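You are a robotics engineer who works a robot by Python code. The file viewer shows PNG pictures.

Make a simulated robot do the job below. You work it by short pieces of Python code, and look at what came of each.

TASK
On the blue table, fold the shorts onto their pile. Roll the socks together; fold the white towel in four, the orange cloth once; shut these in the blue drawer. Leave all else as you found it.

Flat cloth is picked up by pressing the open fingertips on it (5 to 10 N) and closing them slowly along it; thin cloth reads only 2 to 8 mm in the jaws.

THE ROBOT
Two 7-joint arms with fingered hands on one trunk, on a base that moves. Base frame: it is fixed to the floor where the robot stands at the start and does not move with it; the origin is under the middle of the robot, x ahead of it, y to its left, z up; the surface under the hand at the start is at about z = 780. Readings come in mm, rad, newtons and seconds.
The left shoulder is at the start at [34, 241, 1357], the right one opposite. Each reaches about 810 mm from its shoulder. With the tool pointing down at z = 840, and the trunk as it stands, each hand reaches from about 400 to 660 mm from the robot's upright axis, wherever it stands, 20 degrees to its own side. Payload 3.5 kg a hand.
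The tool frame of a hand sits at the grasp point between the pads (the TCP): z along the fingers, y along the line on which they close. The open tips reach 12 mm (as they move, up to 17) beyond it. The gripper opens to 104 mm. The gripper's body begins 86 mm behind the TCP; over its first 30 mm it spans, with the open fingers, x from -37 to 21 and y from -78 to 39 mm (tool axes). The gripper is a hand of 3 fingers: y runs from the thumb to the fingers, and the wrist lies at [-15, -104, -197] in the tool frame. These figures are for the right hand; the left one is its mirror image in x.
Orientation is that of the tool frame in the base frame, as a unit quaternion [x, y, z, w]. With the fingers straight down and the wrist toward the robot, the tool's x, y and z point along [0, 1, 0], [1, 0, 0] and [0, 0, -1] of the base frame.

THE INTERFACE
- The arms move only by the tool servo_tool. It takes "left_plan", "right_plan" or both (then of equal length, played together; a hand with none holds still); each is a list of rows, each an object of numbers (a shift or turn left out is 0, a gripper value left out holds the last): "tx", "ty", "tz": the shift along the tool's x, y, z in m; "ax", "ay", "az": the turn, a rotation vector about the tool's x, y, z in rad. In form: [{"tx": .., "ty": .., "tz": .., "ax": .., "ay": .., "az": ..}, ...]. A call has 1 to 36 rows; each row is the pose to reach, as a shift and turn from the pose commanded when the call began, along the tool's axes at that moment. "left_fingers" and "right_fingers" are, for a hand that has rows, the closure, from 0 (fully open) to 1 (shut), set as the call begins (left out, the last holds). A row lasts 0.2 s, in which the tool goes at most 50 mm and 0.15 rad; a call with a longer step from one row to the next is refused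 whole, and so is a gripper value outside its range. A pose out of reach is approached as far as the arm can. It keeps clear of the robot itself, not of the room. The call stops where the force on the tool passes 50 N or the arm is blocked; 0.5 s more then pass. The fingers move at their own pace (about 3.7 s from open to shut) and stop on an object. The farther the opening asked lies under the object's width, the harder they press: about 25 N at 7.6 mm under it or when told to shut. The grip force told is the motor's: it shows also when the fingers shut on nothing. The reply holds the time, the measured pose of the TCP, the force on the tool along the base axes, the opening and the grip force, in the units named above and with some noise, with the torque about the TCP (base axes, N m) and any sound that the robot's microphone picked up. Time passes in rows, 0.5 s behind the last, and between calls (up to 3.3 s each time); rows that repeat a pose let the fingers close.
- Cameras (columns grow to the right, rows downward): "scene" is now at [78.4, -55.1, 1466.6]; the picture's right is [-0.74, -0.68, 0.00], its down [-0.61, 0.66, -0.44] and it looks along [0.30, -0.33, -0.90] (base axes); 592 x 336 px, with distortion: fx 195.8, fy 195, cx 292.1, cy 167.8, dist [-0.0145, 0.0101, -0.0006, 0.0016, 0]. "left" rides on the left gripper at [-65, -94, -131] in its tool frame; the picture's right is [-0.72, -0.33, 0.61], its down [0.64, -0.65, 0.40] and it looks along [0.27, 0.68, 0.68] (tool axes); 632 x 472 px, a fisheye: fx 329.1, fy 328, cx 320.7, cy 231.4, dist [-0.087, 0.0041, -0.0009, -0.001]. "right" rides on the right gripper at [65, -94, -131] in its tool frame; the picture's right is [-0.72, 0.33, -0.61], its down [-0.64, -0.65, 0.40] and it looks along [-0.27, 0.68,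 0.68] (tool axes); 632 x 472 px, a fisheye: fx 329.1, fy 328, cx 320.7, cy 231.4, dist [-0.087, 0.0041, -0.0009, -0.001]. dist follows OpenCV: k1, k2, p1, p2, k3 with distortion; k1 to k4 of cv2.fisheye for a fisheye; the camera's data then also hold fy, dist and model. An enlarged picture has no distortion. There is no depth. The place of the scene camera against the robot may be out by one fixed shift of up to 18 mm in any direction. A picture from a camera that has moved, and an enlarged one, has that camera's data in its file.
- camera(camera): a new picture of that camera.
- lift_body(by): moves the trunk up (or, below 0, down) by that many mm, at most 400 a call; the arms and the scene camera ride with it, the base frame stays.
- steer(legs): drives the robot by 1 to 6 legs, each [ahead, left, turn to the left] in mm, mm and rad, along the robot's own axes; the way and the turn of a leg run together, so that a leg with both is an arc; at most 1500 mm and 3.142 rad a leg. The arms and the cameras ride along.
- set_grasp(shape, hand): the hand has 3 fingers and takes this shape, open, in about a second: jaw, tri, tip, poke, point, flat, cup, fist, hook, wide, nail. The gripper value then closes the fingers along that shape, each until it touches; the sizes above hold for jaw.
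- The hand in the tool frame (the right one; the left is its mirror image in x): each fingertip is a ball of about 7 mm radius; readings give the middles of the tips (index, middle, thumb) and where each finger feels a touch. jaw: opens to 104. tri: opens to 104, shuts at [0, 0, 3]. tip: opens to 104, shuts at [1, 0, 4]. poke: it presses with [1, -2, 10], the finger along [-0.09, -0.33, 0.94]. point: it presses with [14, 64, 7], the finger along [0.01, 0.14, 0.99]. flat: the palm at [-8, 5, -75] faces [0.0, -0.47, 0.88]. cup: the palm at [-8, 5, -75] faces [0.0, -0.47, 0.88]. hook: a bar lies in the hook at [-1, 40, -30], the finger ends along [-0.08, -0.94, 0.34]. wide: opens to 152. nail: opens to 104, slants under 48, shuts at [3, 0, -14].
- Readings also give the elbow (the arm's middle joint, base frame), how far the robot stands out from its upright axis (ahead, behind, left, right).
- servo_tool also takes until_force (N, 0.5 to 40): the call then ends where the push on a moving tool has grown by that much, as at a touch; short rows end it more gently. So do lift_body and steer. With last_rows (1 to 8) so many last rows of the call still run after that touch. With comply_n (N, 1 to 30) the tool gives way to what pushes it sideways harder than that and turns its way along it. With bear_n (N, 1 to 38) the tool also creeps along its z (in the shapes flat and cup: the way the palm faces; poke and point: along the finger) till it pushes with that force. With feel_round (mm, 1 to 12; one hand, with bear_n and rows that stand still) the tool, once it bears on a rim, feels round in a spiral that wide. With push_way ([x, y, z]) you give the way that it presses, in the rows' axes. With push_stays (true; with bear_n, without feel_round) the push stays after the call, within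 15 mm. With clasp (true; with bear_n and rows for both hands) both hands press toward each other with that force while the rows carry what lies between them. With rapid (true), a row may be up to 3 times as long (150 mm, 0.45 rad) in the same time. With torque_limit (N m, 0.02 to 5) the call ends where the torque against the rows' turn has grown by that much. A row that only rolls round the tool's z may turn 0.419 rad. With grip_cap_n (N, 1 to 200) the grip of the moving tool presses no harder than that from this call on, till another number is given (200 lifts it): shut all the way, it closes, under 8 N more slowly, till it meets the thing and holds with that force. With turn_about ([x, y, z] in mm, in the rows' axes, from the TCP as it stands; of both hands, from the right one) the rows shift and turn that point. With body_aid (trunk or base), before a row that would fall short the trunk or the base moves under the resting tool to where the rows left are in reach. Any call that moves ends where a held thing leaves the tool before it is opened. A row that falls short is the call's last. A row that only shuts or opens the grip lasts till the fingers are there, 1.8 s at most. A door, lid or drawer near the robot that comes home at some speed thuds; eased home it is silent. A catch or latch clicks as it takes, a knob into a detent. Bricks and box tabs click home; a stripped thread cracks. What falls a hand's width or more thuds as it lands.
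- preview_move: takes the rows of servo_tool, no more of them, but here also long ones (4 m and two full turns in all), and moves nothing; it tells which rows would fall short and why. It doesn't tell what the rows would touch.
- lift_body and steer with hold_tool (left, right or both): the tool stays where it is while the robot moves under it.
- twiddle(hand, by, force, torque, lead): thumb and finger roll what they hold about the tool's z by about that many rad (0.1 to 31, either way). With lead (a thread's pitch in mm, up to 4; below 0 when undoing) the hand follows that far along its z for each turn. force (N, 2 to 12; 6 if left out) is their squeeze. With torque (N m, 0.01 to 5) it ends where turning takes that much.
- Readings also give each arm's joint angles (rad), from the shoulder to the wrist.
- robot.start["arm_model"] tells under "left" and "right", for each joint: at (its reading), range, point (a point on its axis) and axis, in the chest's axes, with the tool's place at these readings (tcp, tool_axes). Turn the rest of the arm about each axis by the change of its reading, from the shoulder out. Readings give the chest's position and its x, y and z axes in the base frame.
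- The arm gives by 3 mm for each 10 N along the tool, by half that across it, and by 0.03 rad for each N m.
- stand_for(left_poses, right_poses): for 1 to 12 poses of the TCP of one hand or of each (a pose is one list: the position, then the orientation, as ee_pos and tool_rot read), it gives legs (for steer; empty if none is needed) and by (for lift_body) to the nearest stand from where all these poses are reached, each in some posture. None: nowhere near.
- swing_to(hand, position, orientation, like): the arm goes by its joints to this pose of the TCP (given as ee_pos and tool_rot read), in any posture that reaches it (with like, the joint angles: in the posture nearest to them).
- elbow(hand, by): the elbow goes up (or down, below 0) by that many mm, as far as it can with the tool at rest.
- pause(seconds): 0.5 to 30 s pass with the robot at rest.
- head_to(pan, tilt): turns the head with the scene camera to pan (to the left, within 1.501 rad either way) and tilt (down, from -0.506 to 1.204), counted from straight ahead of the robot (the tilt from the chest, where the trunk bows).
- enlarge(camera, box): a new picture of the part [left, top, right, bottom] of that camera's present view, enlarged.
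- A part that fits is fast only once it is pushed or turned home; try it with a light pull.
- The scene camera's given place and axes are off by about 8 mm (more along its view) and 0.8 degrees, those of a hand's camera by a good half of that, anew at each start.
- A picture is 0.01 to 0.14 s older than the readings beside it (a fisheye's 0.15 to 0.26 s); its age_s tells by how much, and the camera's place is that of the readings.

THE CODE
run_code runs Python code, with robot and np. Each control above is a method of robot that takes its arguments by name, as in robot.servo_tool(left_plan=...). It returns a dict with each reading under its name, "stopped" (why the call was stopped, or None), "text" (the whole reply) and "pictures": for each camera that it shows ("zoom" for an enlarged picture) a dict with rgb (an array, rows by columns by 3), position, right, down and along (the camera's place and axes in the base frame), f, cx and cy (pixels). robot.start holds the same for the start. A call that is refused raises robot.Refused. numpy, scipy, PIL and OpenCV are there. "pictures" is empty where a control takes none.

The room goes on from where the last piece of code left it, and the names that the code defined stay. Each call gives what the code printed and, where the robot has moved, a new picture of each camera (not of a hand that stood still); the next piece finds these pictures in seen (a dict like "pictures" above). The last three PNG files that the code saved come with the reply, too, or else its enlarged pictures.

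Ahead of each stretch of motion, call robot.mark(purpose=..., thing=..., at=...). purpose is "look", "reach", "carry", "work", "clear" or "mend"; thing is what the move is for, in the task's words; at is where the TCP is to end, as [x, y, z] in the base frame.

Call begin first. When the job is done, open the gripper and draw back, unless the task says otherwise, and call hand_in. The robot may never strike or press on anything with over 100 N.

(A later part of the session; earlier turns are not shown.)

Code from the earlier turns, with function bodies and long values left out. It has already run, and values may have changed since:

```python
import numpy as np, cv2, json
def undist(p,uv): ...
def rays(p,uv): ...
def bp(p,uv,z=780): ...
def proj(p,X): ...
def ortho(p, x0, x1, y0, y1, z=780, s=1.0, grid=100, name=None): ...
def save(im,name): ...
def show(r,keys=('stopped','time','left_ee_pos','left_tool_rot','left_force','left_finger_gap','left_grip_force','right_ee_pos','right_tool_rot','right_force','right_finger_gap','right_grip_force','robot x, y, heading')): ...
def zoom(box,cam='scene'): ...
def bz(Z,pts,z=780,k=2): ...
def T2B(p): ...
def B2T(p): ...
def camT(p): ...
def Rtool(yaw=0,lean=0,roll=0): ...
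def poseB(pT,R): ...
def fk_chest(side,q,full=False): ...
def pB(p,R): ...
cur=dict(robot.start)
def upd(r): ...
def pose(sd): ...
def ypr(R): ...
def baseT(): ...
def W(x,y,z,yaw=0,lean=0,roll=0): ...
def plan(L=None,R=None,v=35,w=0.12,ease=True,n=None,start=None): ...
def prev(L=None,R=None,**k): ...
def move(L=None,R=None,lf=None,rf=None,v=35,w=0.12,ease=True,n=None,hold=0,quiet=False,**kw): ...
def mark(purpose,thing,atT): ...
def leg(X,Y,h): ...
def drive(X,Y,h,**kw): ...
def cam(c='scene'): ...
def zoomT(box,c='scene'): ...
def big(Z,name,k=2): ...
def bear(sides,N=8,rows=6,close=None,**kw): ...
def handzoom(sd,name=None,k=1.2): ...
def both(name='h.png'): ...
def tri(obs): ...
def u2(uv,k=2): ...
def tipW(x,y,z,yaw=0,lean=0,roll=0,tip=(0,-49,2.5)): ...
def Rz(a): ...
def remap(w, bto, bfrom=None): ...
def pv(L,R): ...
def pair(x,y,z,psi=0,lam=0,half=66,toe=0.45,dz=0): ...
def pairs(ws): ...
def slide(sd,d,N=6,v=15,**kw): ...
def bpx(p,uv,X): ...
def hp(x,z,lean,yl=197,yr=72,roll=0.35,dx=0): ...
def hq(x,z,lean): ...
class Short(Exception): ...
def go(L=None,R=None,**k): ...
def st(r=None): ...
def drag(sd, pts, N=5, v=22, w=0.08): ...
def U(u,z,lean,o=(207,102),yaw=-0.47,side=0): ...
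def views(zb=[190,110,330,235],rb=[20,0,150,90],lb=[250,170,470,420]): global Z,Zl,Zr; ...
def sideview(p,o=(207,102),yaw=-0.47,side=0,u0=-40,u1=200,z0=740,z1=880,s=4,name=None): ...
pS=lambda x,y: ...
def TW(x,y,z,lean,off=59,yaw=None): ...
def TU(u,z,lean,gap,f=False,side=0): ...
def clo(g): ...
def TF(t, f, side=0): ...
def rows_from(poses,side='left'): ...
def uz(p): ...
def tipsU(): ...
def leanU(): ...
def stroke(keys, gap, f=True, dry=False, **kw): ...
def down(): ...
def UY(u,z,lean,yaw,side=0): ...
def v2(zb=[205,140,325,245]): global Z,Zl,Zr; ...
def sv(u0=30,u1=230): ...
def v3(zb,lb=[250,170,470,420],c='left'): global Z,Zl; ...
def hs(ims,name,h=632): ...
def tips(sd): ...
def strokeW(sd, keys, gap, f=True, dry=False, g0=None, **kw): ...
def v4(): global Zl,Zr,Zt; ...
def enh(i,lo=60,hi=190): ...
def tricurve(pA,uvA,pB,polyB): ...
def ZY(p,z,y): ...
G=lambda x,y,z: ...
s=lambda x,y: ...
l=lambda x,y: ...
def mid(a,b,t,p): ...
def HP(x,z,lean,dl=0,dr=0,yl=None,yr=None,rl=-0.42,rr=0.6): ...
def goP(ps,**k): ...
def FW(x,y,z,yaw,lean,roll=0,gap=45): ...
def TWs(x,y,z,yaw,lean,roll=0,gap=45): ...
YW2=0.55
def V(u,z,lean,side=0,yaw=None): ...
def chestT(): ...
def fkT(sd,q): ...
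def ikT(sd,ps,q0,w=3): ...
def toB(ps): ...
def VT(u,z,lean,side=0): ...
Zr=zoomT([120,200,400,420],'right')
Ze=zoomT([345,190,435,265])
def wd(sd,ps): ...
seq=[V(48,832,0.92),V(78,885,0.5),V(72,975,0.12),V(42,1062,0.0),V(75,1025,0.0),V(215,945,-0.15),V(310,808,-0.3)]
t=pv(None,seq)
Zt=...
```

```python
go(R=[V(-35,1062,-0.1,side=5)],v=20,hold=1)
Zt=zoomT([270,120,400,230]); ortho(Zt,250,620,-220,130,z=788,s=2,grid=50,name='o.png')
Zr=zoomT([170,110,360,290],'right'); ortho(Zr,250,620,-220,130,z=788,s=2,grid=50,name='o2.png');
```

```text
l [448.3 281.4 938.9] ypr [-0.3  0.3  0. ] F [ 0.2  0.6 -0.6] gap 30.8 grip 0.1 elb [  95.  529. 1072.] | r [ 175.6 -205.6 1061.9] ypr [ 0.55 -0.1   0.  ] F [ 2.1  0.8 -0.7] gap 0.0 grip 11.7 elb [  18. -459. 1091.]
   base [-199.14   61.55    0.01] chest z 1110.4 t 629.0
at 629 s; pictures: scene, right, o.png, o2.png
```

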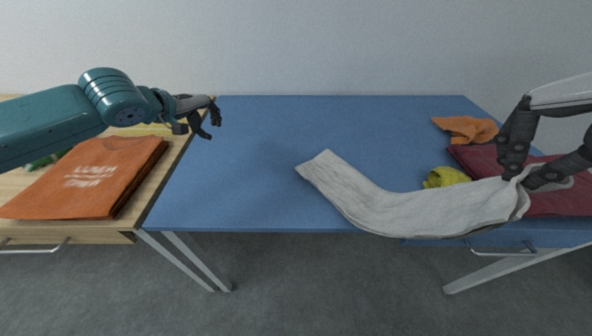

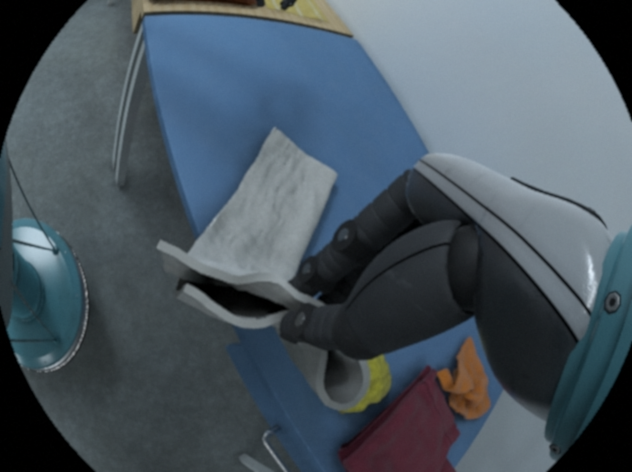

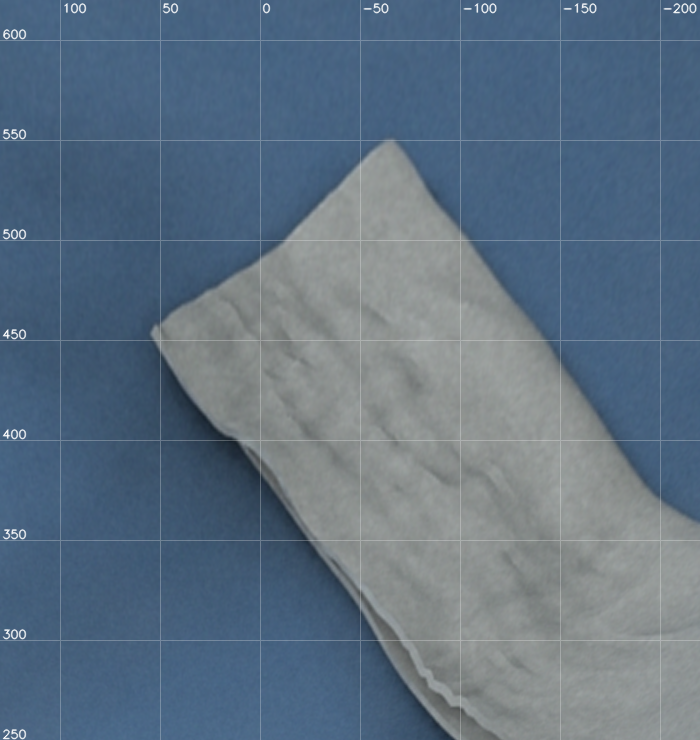

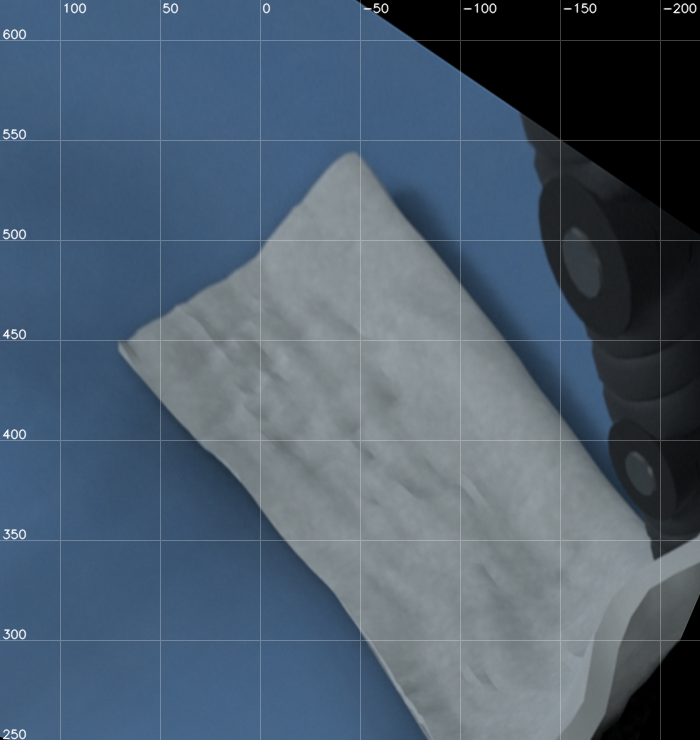

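```python
YW2=0.66; O2=np.array([485.,-4.])
seq=[V(-300,1055,-0.1,18,),V(-225,1035,-0.12,8),V(-150,998,-0.16,2),V(-85,930,-0.24),V(-46,860,-0.32),V(-31,812,-0.35)]
print([wd('right',x) for x in seq])
mark('work','white towel',seq[-1][0]); go(R=seq,v=22)
Zt=zoomT([270,130,420,245]); ortho(Zt,200,580,-260,130,z=805,s=1.8,grid=50,name='o.png')
Zr=zoomT([150,180,450,440],'right'); Zl=zoomT([430,170,632,370],'left'); hs([Zr,Zl],'e1.png',600)
```

```text
[323, 373, 431, 492, 541, 565]
l [448.2 281.2 939.1] ypr [-0.3  0.3  0. ] F [ 0.2  0.5 -0.7] gap 30.8 grip 0.0 elb [  95.  529. 1072.] | r [460.7 -22.7 813.2] ypr [ 0.67 -0.35 -0.  ] F [1.3 0.4 0.4] gap 0.0 grip 11.7 elb [ 193. -175. 1031.]
   base [-199.14   61.55    0.01] chest z 1110.5 t 634.4
at 634 s; pictures: scene, right, o.png, e1.png
```

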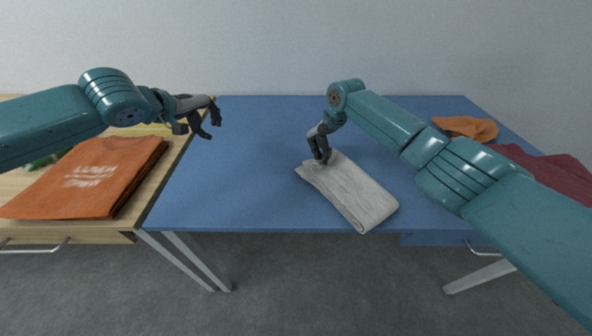

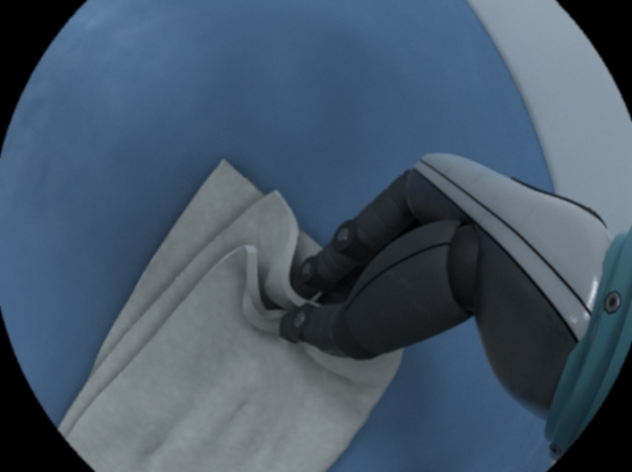

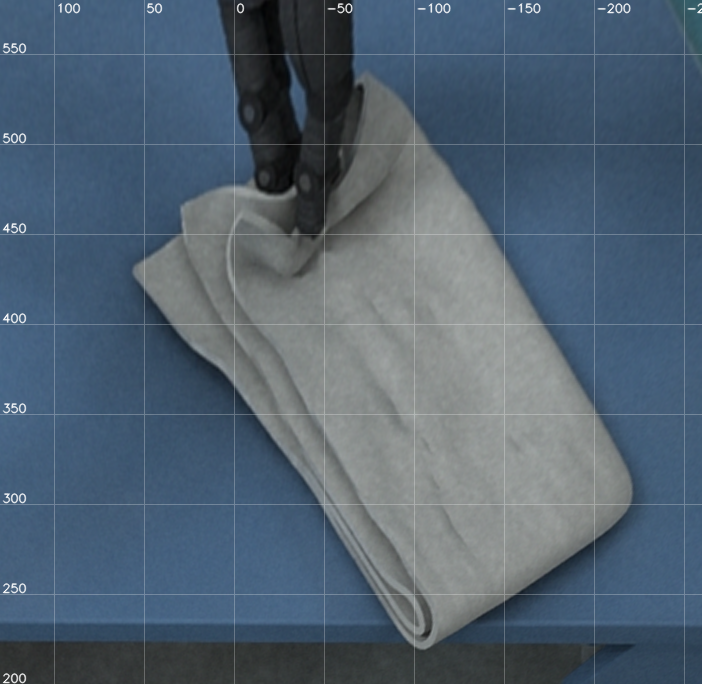

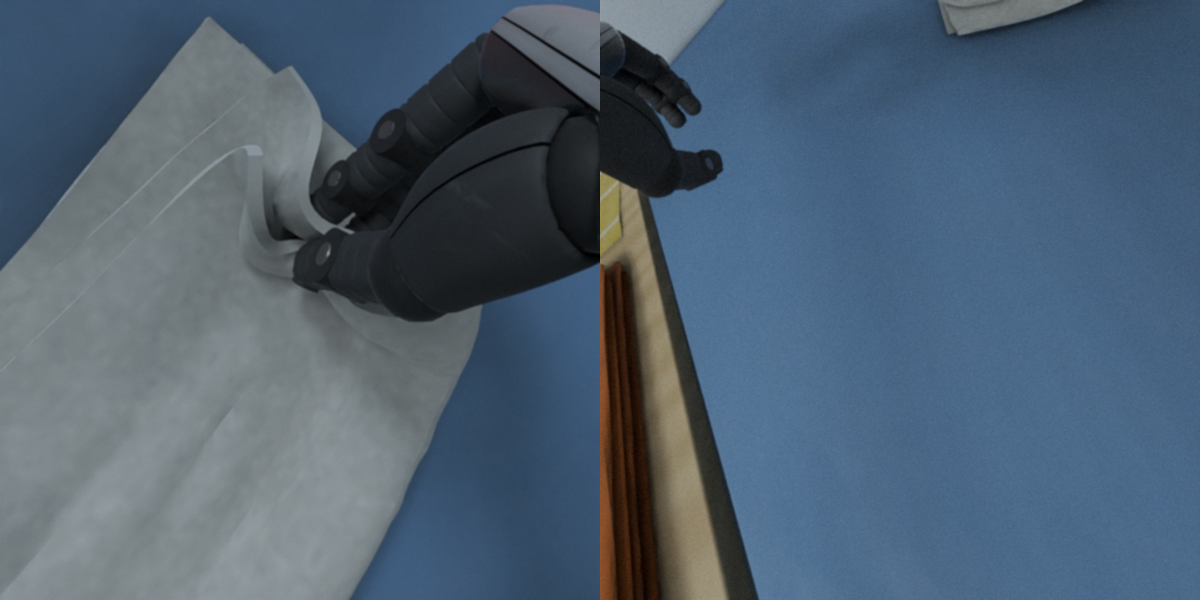

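```python
go(R=[V(-38,848,-0.35,10),V(-38,845,-0.35,20),V(-35,812,-0.35,15)],v=14,quiet=True)
Zt=zoomT([270,130,420,245]); ortho(Zt,200,580,-260,130,z=800,s=1.8,grid=50,name='o.png')
Zr=zoomT([150,130,450,440],'right'); ortho(Zr,200,580,-260,130,z=800,s=1.8,grid=50,name='o2.png');
```

```text
at 636 s; pictures: scene, right, o.png, o2.png
```

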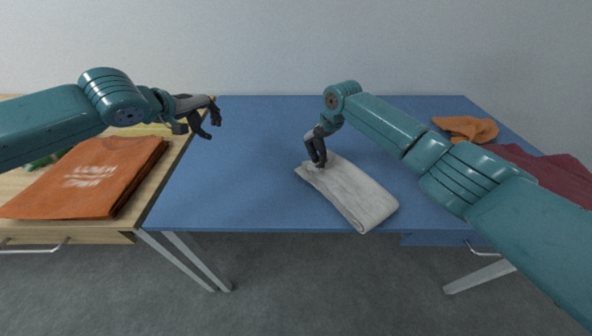

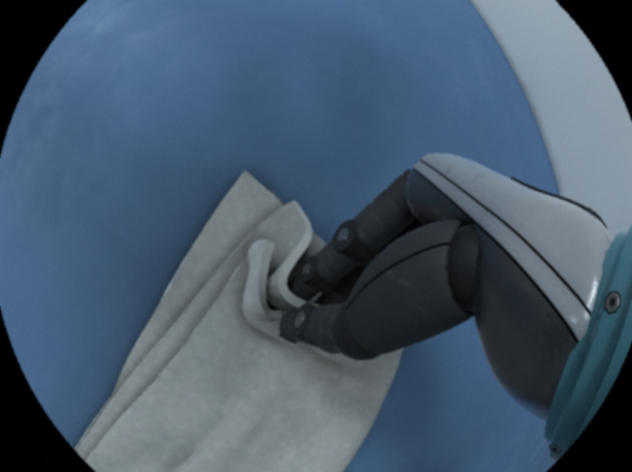

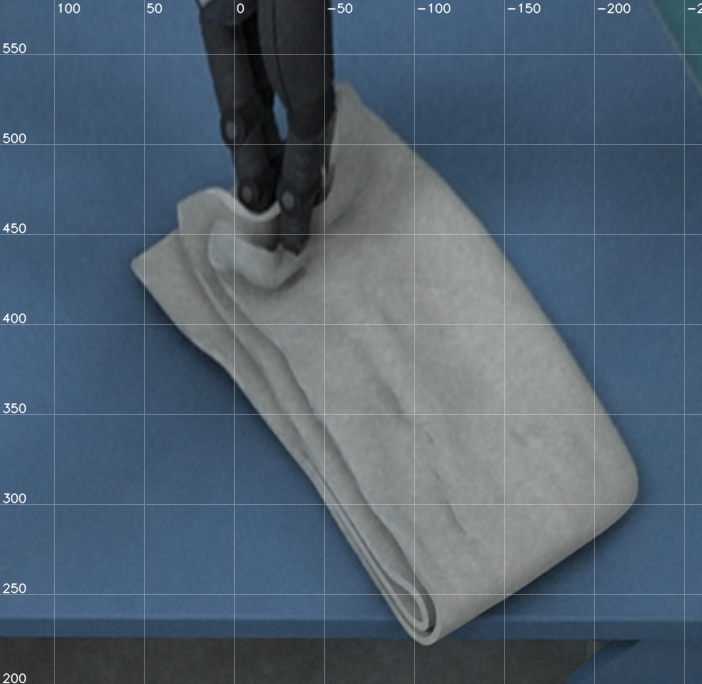

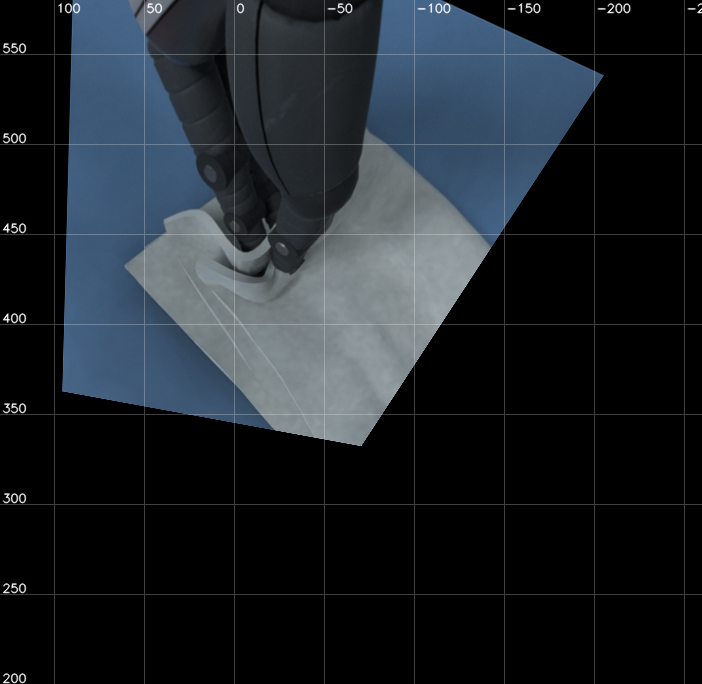

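```python
go(R=[V(-55,875,-0.3,14),V(-115,965,-0.2,12)],v=26,quiet=True)
go(R=[V(-80,925,-0.25,15),V(-46,860,-0.32,16),V(-32,813,-0.35,15)],v=20)
Zt=zoomT([270,130,420,245]); ortho(Zt,200,580,-260,130,z=800,s=1.8,grid=50,name='o.png');
```

```text
l [448.2 281.1 939.1] ypr [-0.3  0.3  0. ] F [ 0.2  0.8 -0.9] gap 30.8 grip 0.1 elb [  95.  529. 1072.] | r [450.2 -11.9 812.5] ypr [ 0.65 -0.35  0.  ] F [ 1.7 -0.   0.9] gap 0.0 grip 12.3 elb [ 191. -179. 1024.]
   base [-199.14   61.55    0.01] chest z 1109.9 t 641.2
at 641 s; pictures: scene, o.png
```

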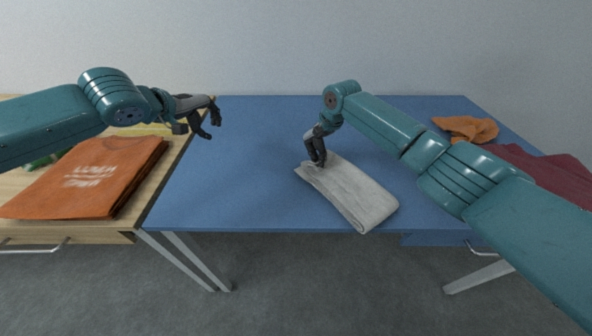

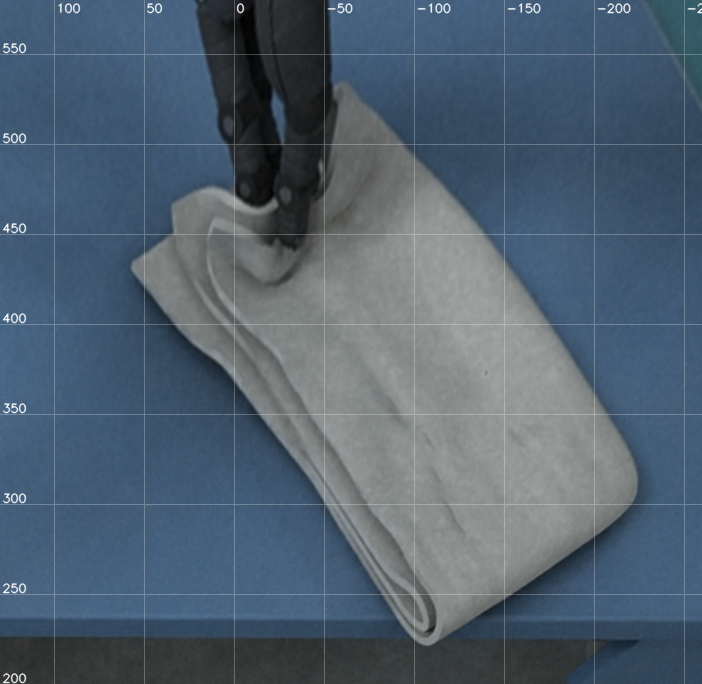

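```python
mark('clear','white towel',V(10,870,0.3,15)[0])
strokeW('right',[(0.4,*VT(-39,815,-0.28,15)),(0.8,*VT(-35,814,-0.12,15)),(1.2,*VT(-27,812,0.05,15)),(1.8,*VT(-14,809,0.2,15))],36,f=False,grip_cap_n=200)
go(R=[V(15,850,0.3,10),V(20,910,0.4,-30)],v=22)
Zt=zoomT([270,130,420,245]); ortho(Zt,200,580,-260,130,z=797,s=1.8,grid=50,name='o.png')
Zr=zoomT([60,150,400,472],'right'); save(Zr['rgb'],'r.png')
```

```text
other tip: 459,-5,806 470,3,807 484,14,810 497,24,815 504,29,817
l [448.2 281.2 939.1] ypr [-0.3  0.3  0. ] F [ 0.2  0.7 -0.5] gap 30.8 grip 0.1 elb [  95.  529. 1072.] | r [484.5  14.8 817.2] ypr [0.66 0.2  0.  ] F [ 1.1 -0.1  1. ] gap 37.2 grip 0.0 elb [ 159. -251.  965.]
   base [-199.14   61.55    0.01] chest z 1109.9 t 643.4
tips [array([465.,  -0., 809.]), array([505.,  31., 818.])] [[6.1, 25.0, 4.9], [-10.9, 25.4, 4.2], [0.2, -25.6, 3.0]]
l [448.2 281.2 939. ] ypr [-0.3  0.3  0. ] F [ 0.3  0.7 -0.7] gap 30.8 grip 0.1 elb [  95.  529. 1072.] | r [519.1 -15.4 909.8] ypr [ 0.66  0.4  -0.01] F [0.6 0.2 0.9] gap 37.2 grip 0.2 elb [ 161. -278.  988.]
   base [-199.14   61.55    0.01] chest z 1109.8 t 645.3
at 645 s; pictures: scene, right, o.png, r.png
```

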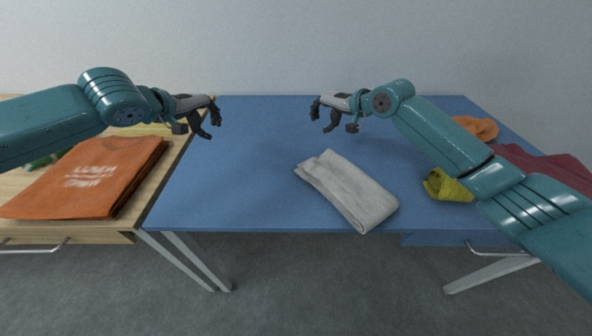

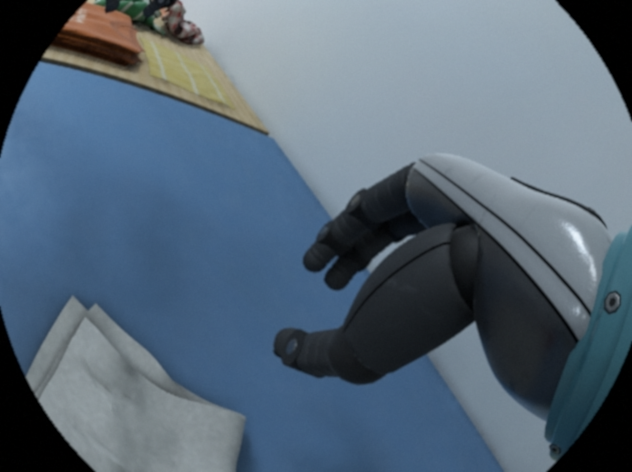

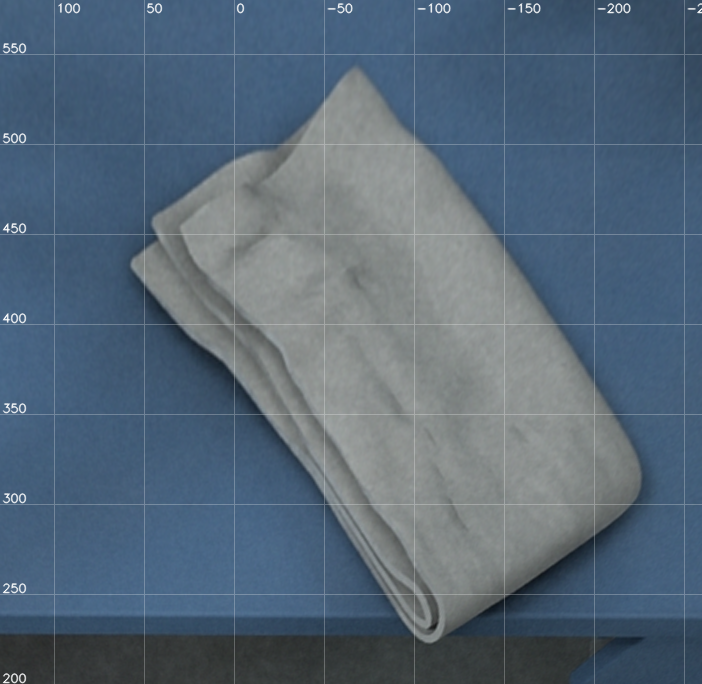

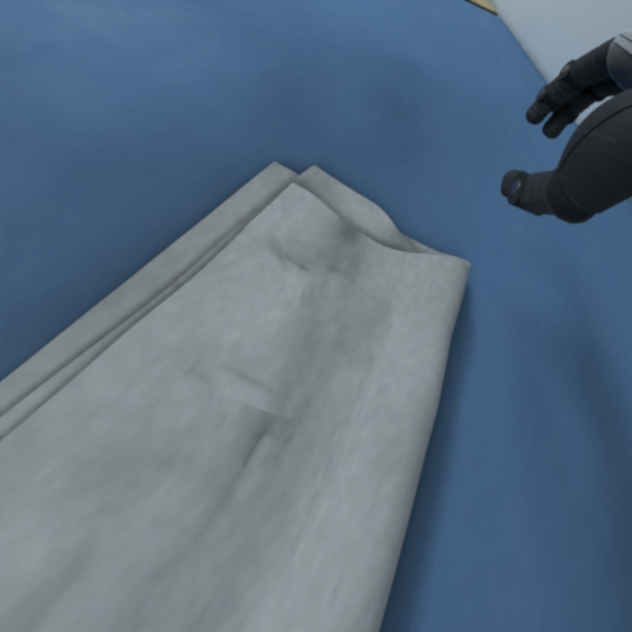

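```python
Zt=zoomT([425,105,505,150]); big(Zt,'t.png'); ortho(Zt,540,800,-820,-490,z=790,s=3,grid=20,name='o.png');
```

```text
at 645 s; pictures: t.png, o.png
```

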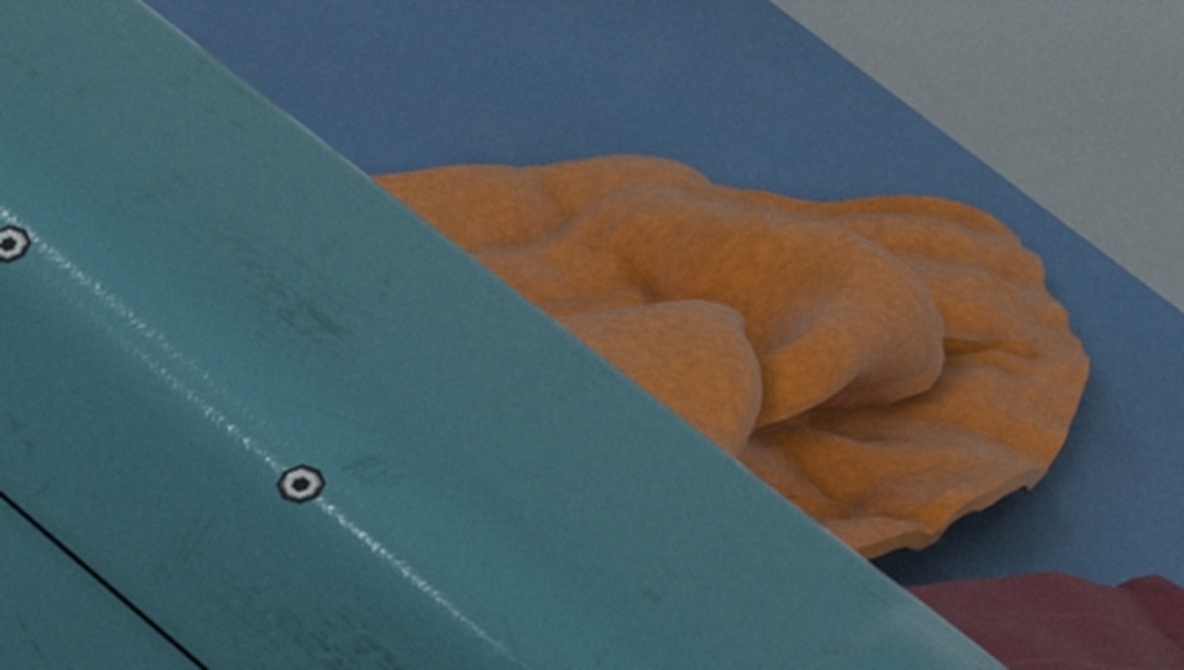

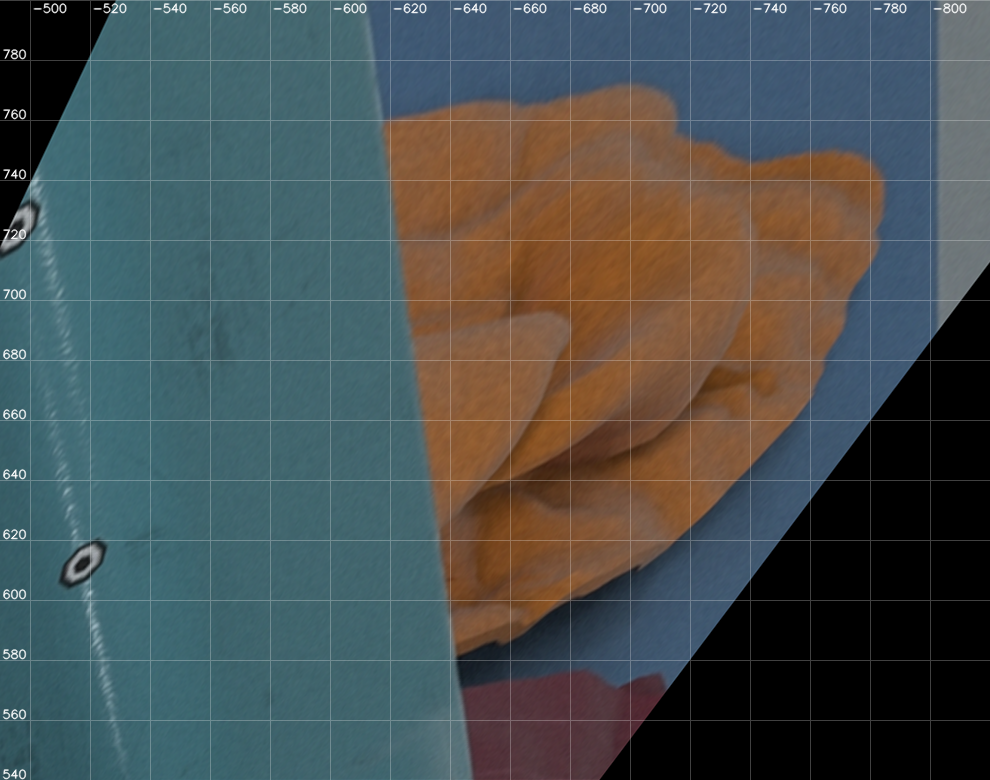

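```python
mark('reach','orange cloth',[700,-727,910])
drive(-22,-650,0)
Zt=zoomT([235,115,355,195]); big(Zt,'t.png'); ortho(Zt,540,800,-820,-490,z=788,s=3,grid=20,name='o.png');
```

```text
l [ 624.2 -433.5  939.3] ypr [-0.31  0.3   0.  ] F [ 0.   0.4 -0.5] gap 30.8 grip 0.1 elb [ 271. -185. 1072.] | r [ 694.7 -730.4  910.1] ypr [ 0.66  0.4  -0.01] F [0.6 0.4 1.9] gap 37.2 grip 0.1 elb [ 336. -993.  988.]
   base [ -22.54 -654.39    0.  ] chest z 1109.9 t 649.4
at 649 s; pictures: scene, right, left, t.png, o.png
```

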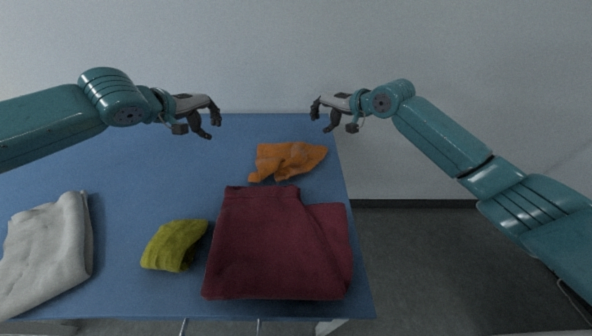

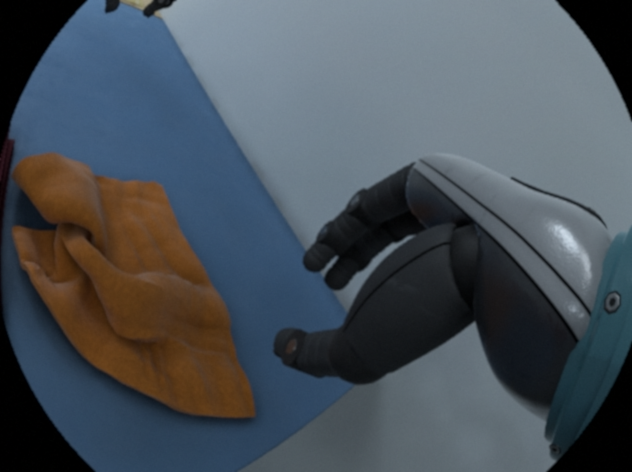

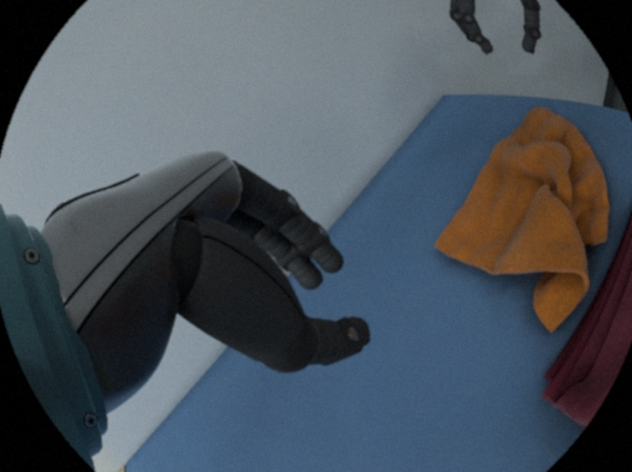

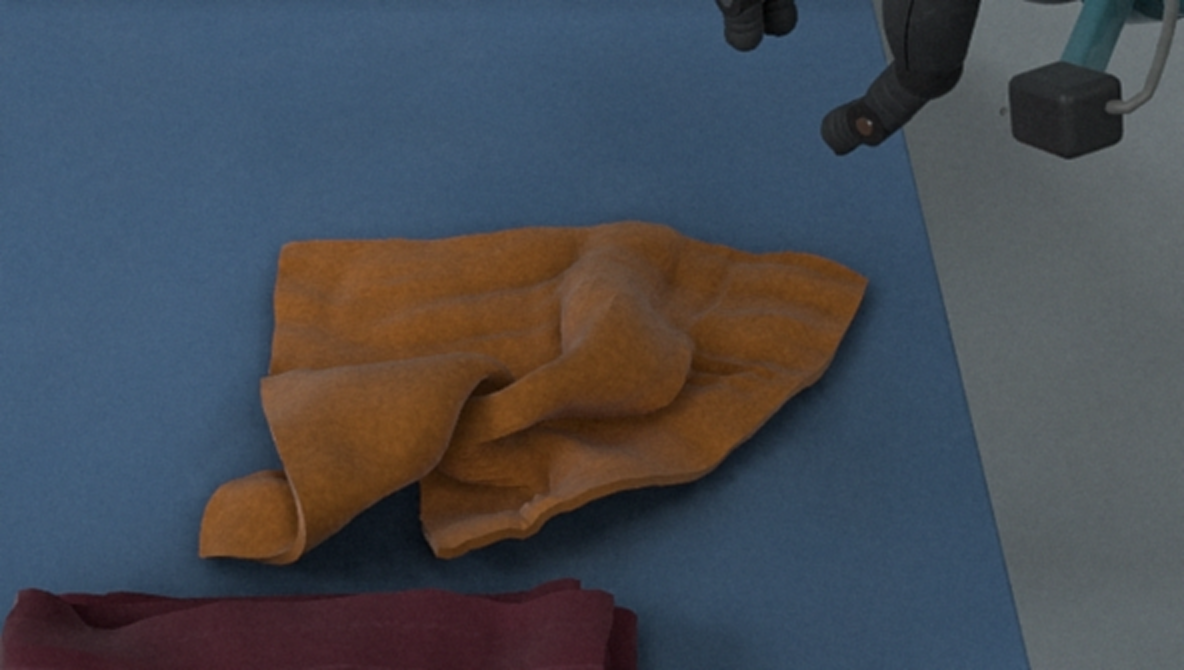

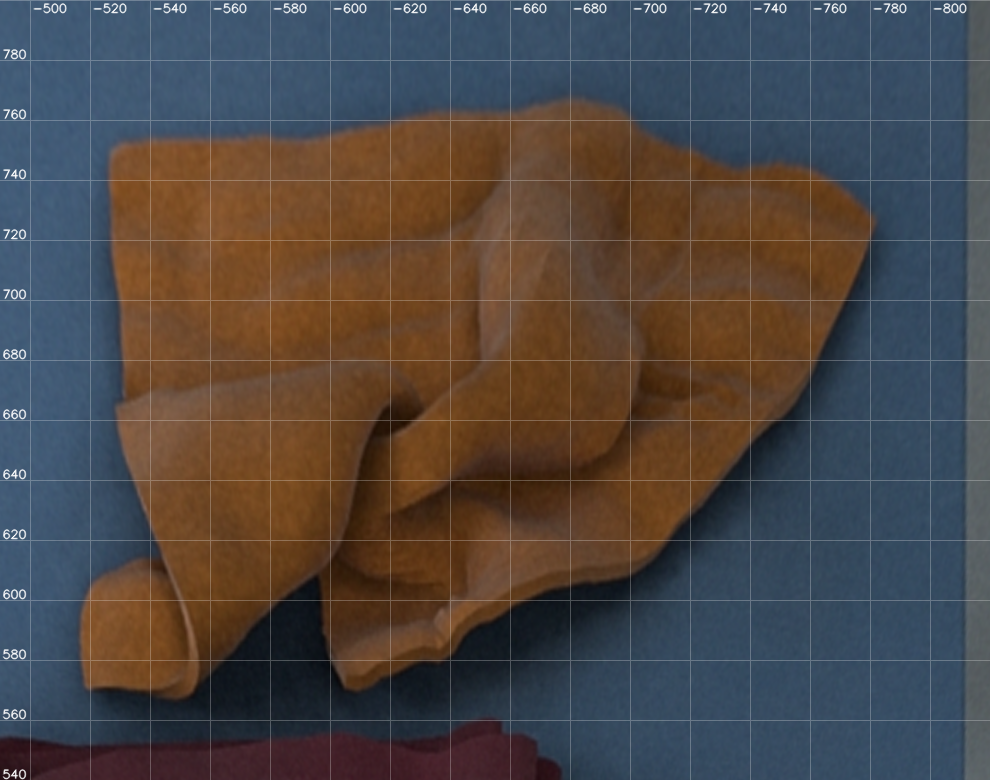

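```python
import inspect
S=cam('scene')
save(S['rgb'],'scene.png') if False else None
o=ortho(S,150,1000,-850,500,z=780,s=1.0,grid=100,name='ortho.png')
Rr=cam('right'); Ll=cam('left')
hs([Ll['rgb'],Rr['rgb']],'hands.png',h=632)
from PIL import Image
Image.fromarray(S['rgb']).resize((1184*3//2,672*3//2),Image.LANCZOS).save('scene.png')
print(st())
```

```text
l [ 624.2 -433.5  939.3] ypr [-0.31  0.3   0.  ] F [ 0.   0.4 -0.5] gap 30.8 grip 0.1 elb [ 271. -185. 1072.] | r [ 694.7 -730.4  910.1] ypr [ 0.66  0.4  -0.01] F [0.6 0.4 1.9] gap 37.2 grip 0.1 elb [ 336. -993.  988.]
   base [ -22.54 -654.39    0.  ] chest z 1109.9 t 649.4
None
at 649 s; pictures: ortho.png, hands.png, scene.png
```

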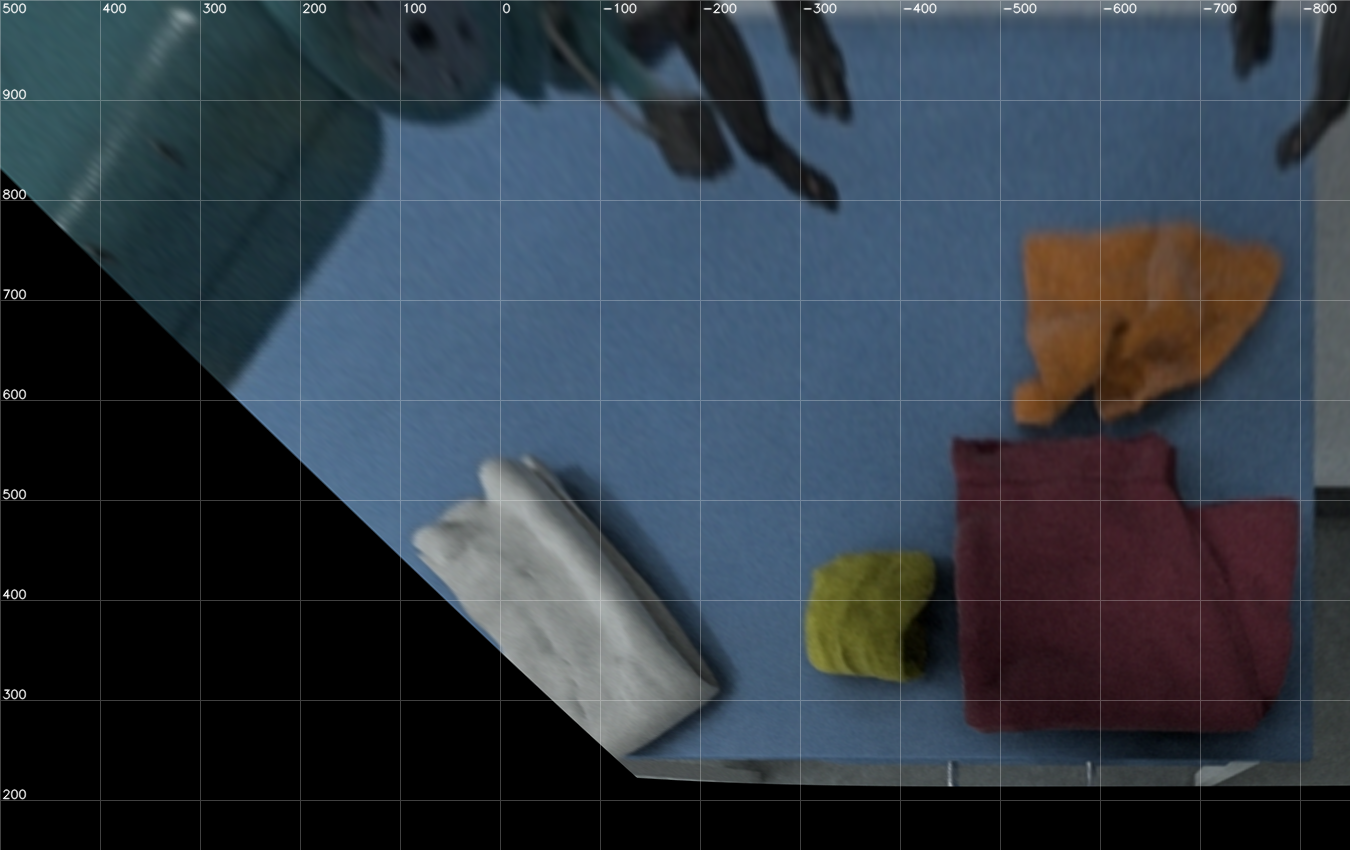

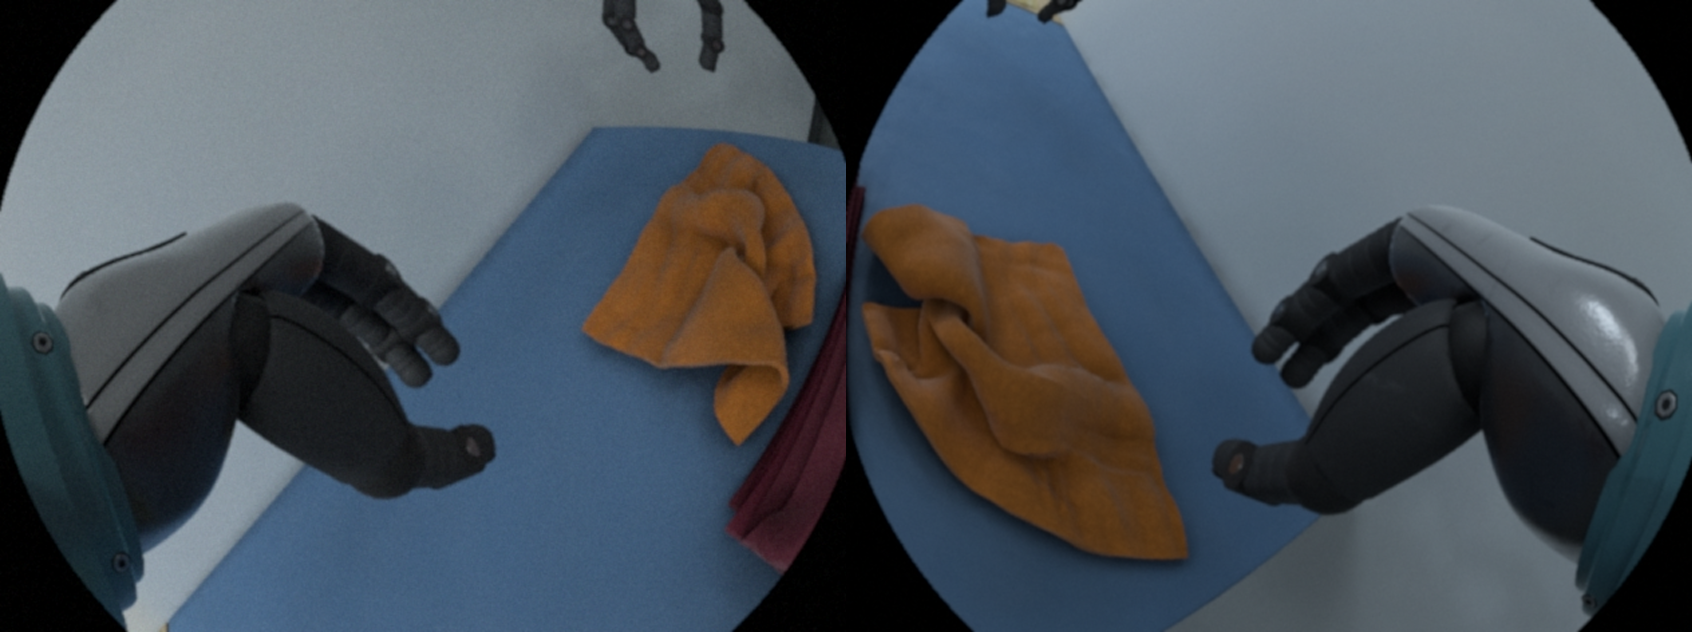

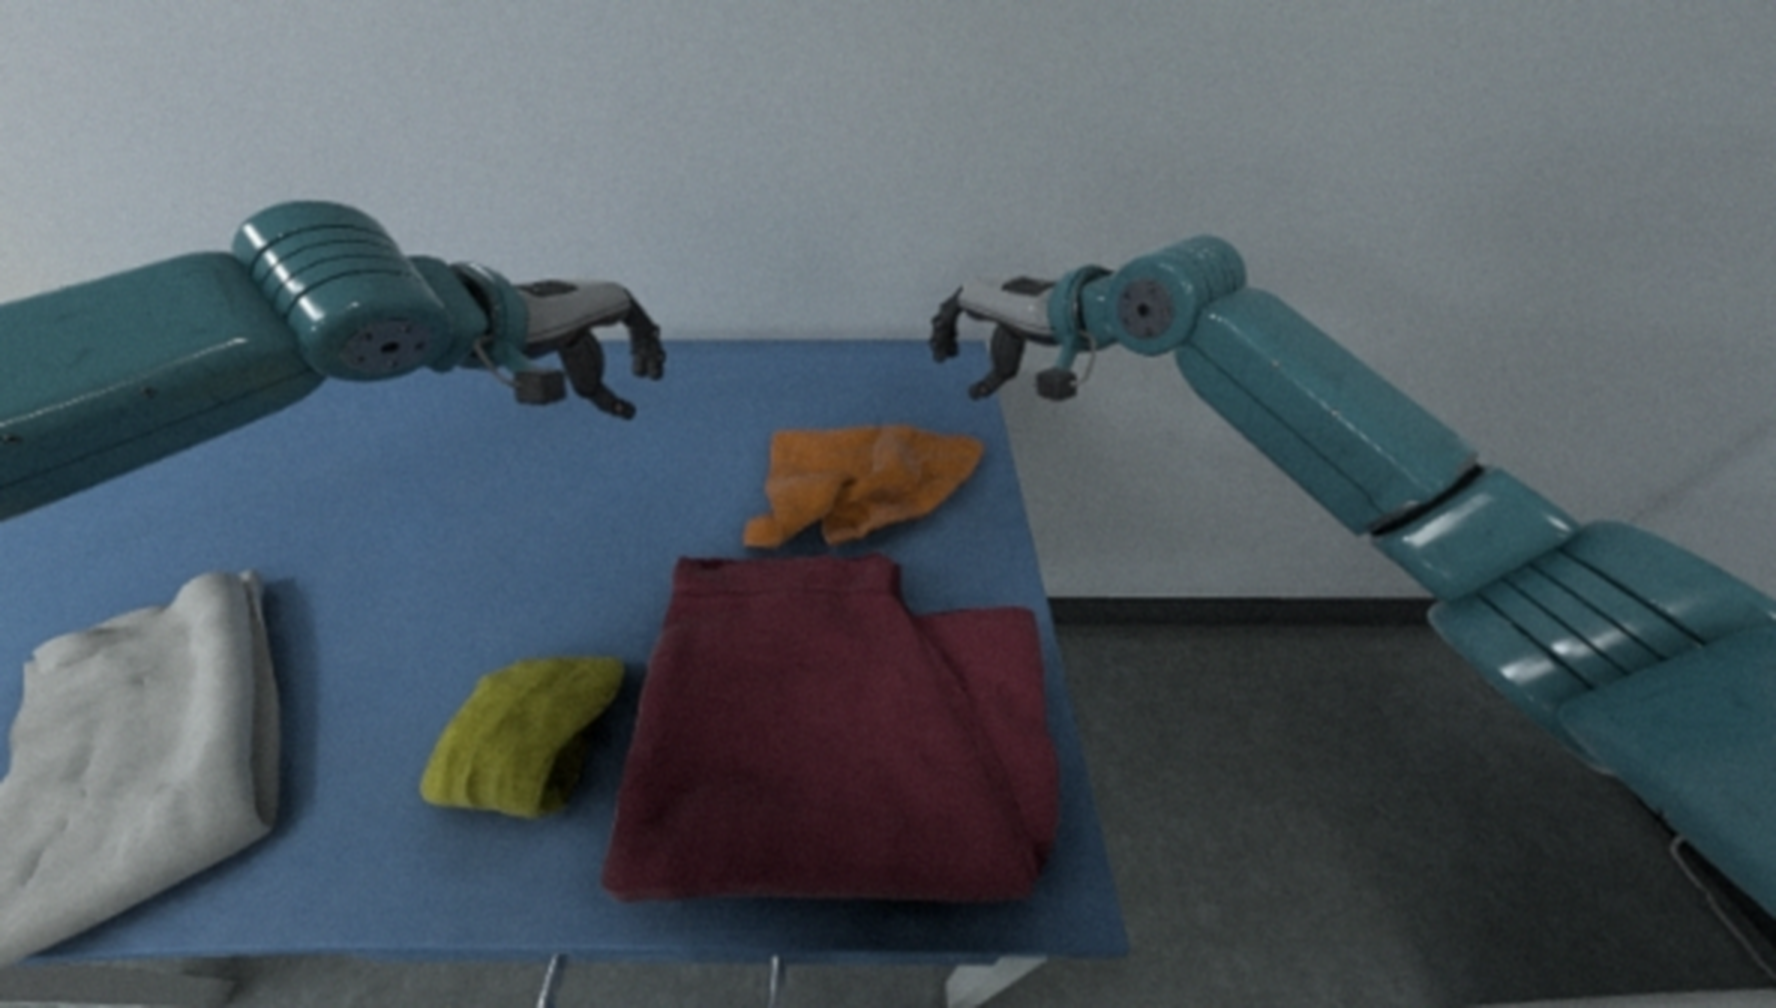

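```python
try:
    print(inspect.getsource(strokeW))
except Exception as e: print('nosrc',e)
import dis
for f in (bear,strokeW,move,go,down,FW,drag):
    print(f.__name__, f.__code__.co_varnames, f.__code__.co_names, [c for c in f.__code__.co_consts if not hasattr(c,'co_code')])
Zs=zoomT([230,125,350,195],'scene'); big(Zs,'zs.png',2)
Zl=zoomT([420,90,632,350],'left'); Zr=zoomT([0,130,280,440],'right')
hs([Zl['rgb'],Zr['rgb']],'hands.png',h=900)
print(Zs['rgb'].shape,Zl['rgb'].shape,Zr['rgb'].shape)
```

```text
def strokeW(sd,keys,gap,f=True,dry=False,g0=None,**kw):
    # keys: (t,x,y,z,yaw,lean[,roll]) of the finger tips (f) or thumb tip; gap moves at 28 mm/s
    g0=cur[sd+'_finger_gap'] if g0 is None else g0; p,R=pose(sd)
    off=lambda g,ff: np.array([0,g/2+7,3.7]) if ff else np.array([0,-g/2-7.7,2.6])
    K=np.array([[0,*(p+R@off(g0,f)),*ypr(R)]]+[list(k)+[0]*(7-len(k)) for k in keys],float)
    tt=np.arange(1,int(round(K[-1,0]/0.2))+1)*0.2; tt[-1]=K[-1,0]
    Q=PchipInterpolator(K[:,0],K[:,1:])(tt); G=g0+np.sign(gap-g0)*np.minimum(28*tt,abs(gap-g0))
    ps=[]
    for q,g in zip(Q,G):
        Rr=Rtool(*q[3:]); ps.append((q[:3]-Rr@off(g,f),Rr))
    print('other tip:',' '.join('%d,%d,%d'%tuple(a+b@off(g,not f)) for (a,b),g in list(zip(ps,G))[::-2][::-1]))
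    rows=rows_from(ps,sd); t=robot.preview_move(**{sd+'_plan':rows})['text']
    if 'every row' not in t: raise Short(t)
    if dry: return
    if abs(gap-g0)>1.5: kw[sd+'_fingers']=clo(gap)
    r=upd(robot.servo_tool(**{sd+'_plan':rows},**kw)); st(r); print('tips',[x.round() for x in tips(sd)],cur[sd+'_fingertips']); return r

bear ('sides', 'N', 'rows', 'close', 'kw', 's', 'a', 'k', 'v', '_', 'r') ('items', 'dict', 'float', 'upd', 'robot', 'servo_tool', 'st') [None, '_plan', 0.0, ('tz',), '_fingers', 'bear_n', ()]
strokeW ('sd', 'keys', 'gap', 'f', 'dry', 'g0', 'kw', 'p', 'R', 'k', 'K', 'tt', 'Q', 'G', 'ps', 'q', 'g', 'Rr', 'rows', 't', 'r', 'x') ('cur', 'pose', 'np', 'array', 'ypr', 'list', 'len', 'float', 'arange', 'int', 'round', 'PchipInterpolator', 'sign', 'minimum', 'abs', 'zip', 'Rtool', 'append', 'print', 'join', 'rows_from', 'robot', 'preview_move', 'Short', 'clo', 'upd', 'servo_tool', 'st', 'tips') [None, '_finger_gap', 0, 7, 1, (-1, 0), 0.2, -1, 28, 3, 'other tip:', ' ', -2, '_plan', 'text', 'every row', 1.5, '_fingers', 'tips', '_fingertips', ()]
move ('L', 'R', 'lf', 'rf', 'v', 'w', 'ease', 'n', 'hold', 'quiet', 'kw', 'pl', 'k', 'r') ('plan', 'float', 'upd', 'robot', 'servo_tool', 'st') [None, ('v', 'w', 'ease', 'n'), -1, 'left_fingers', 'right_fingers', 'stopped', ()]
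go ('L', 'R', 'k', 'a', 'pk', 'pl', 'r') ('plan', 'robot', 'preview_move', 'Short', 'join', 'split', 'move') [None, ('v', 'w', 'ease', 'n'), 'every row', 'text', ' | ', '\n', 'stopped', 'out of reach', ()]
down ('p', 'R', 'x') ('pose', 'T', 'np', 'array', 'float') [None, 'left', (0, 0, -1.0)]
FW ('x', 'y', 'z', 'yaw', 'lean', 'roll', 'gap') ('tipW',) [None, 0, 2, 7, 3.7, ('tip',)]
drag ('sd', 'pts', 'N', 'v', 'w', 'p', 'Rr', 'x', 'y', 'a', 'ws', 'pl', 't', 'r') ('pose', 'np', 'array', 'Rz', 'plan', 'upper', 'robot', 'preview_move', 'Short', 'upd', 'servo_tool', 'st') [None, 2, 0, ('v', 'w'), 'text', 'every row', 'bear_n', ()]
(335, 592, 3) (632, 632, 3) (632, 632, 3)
at 649 s; pictures: zs.png, hands.png
```

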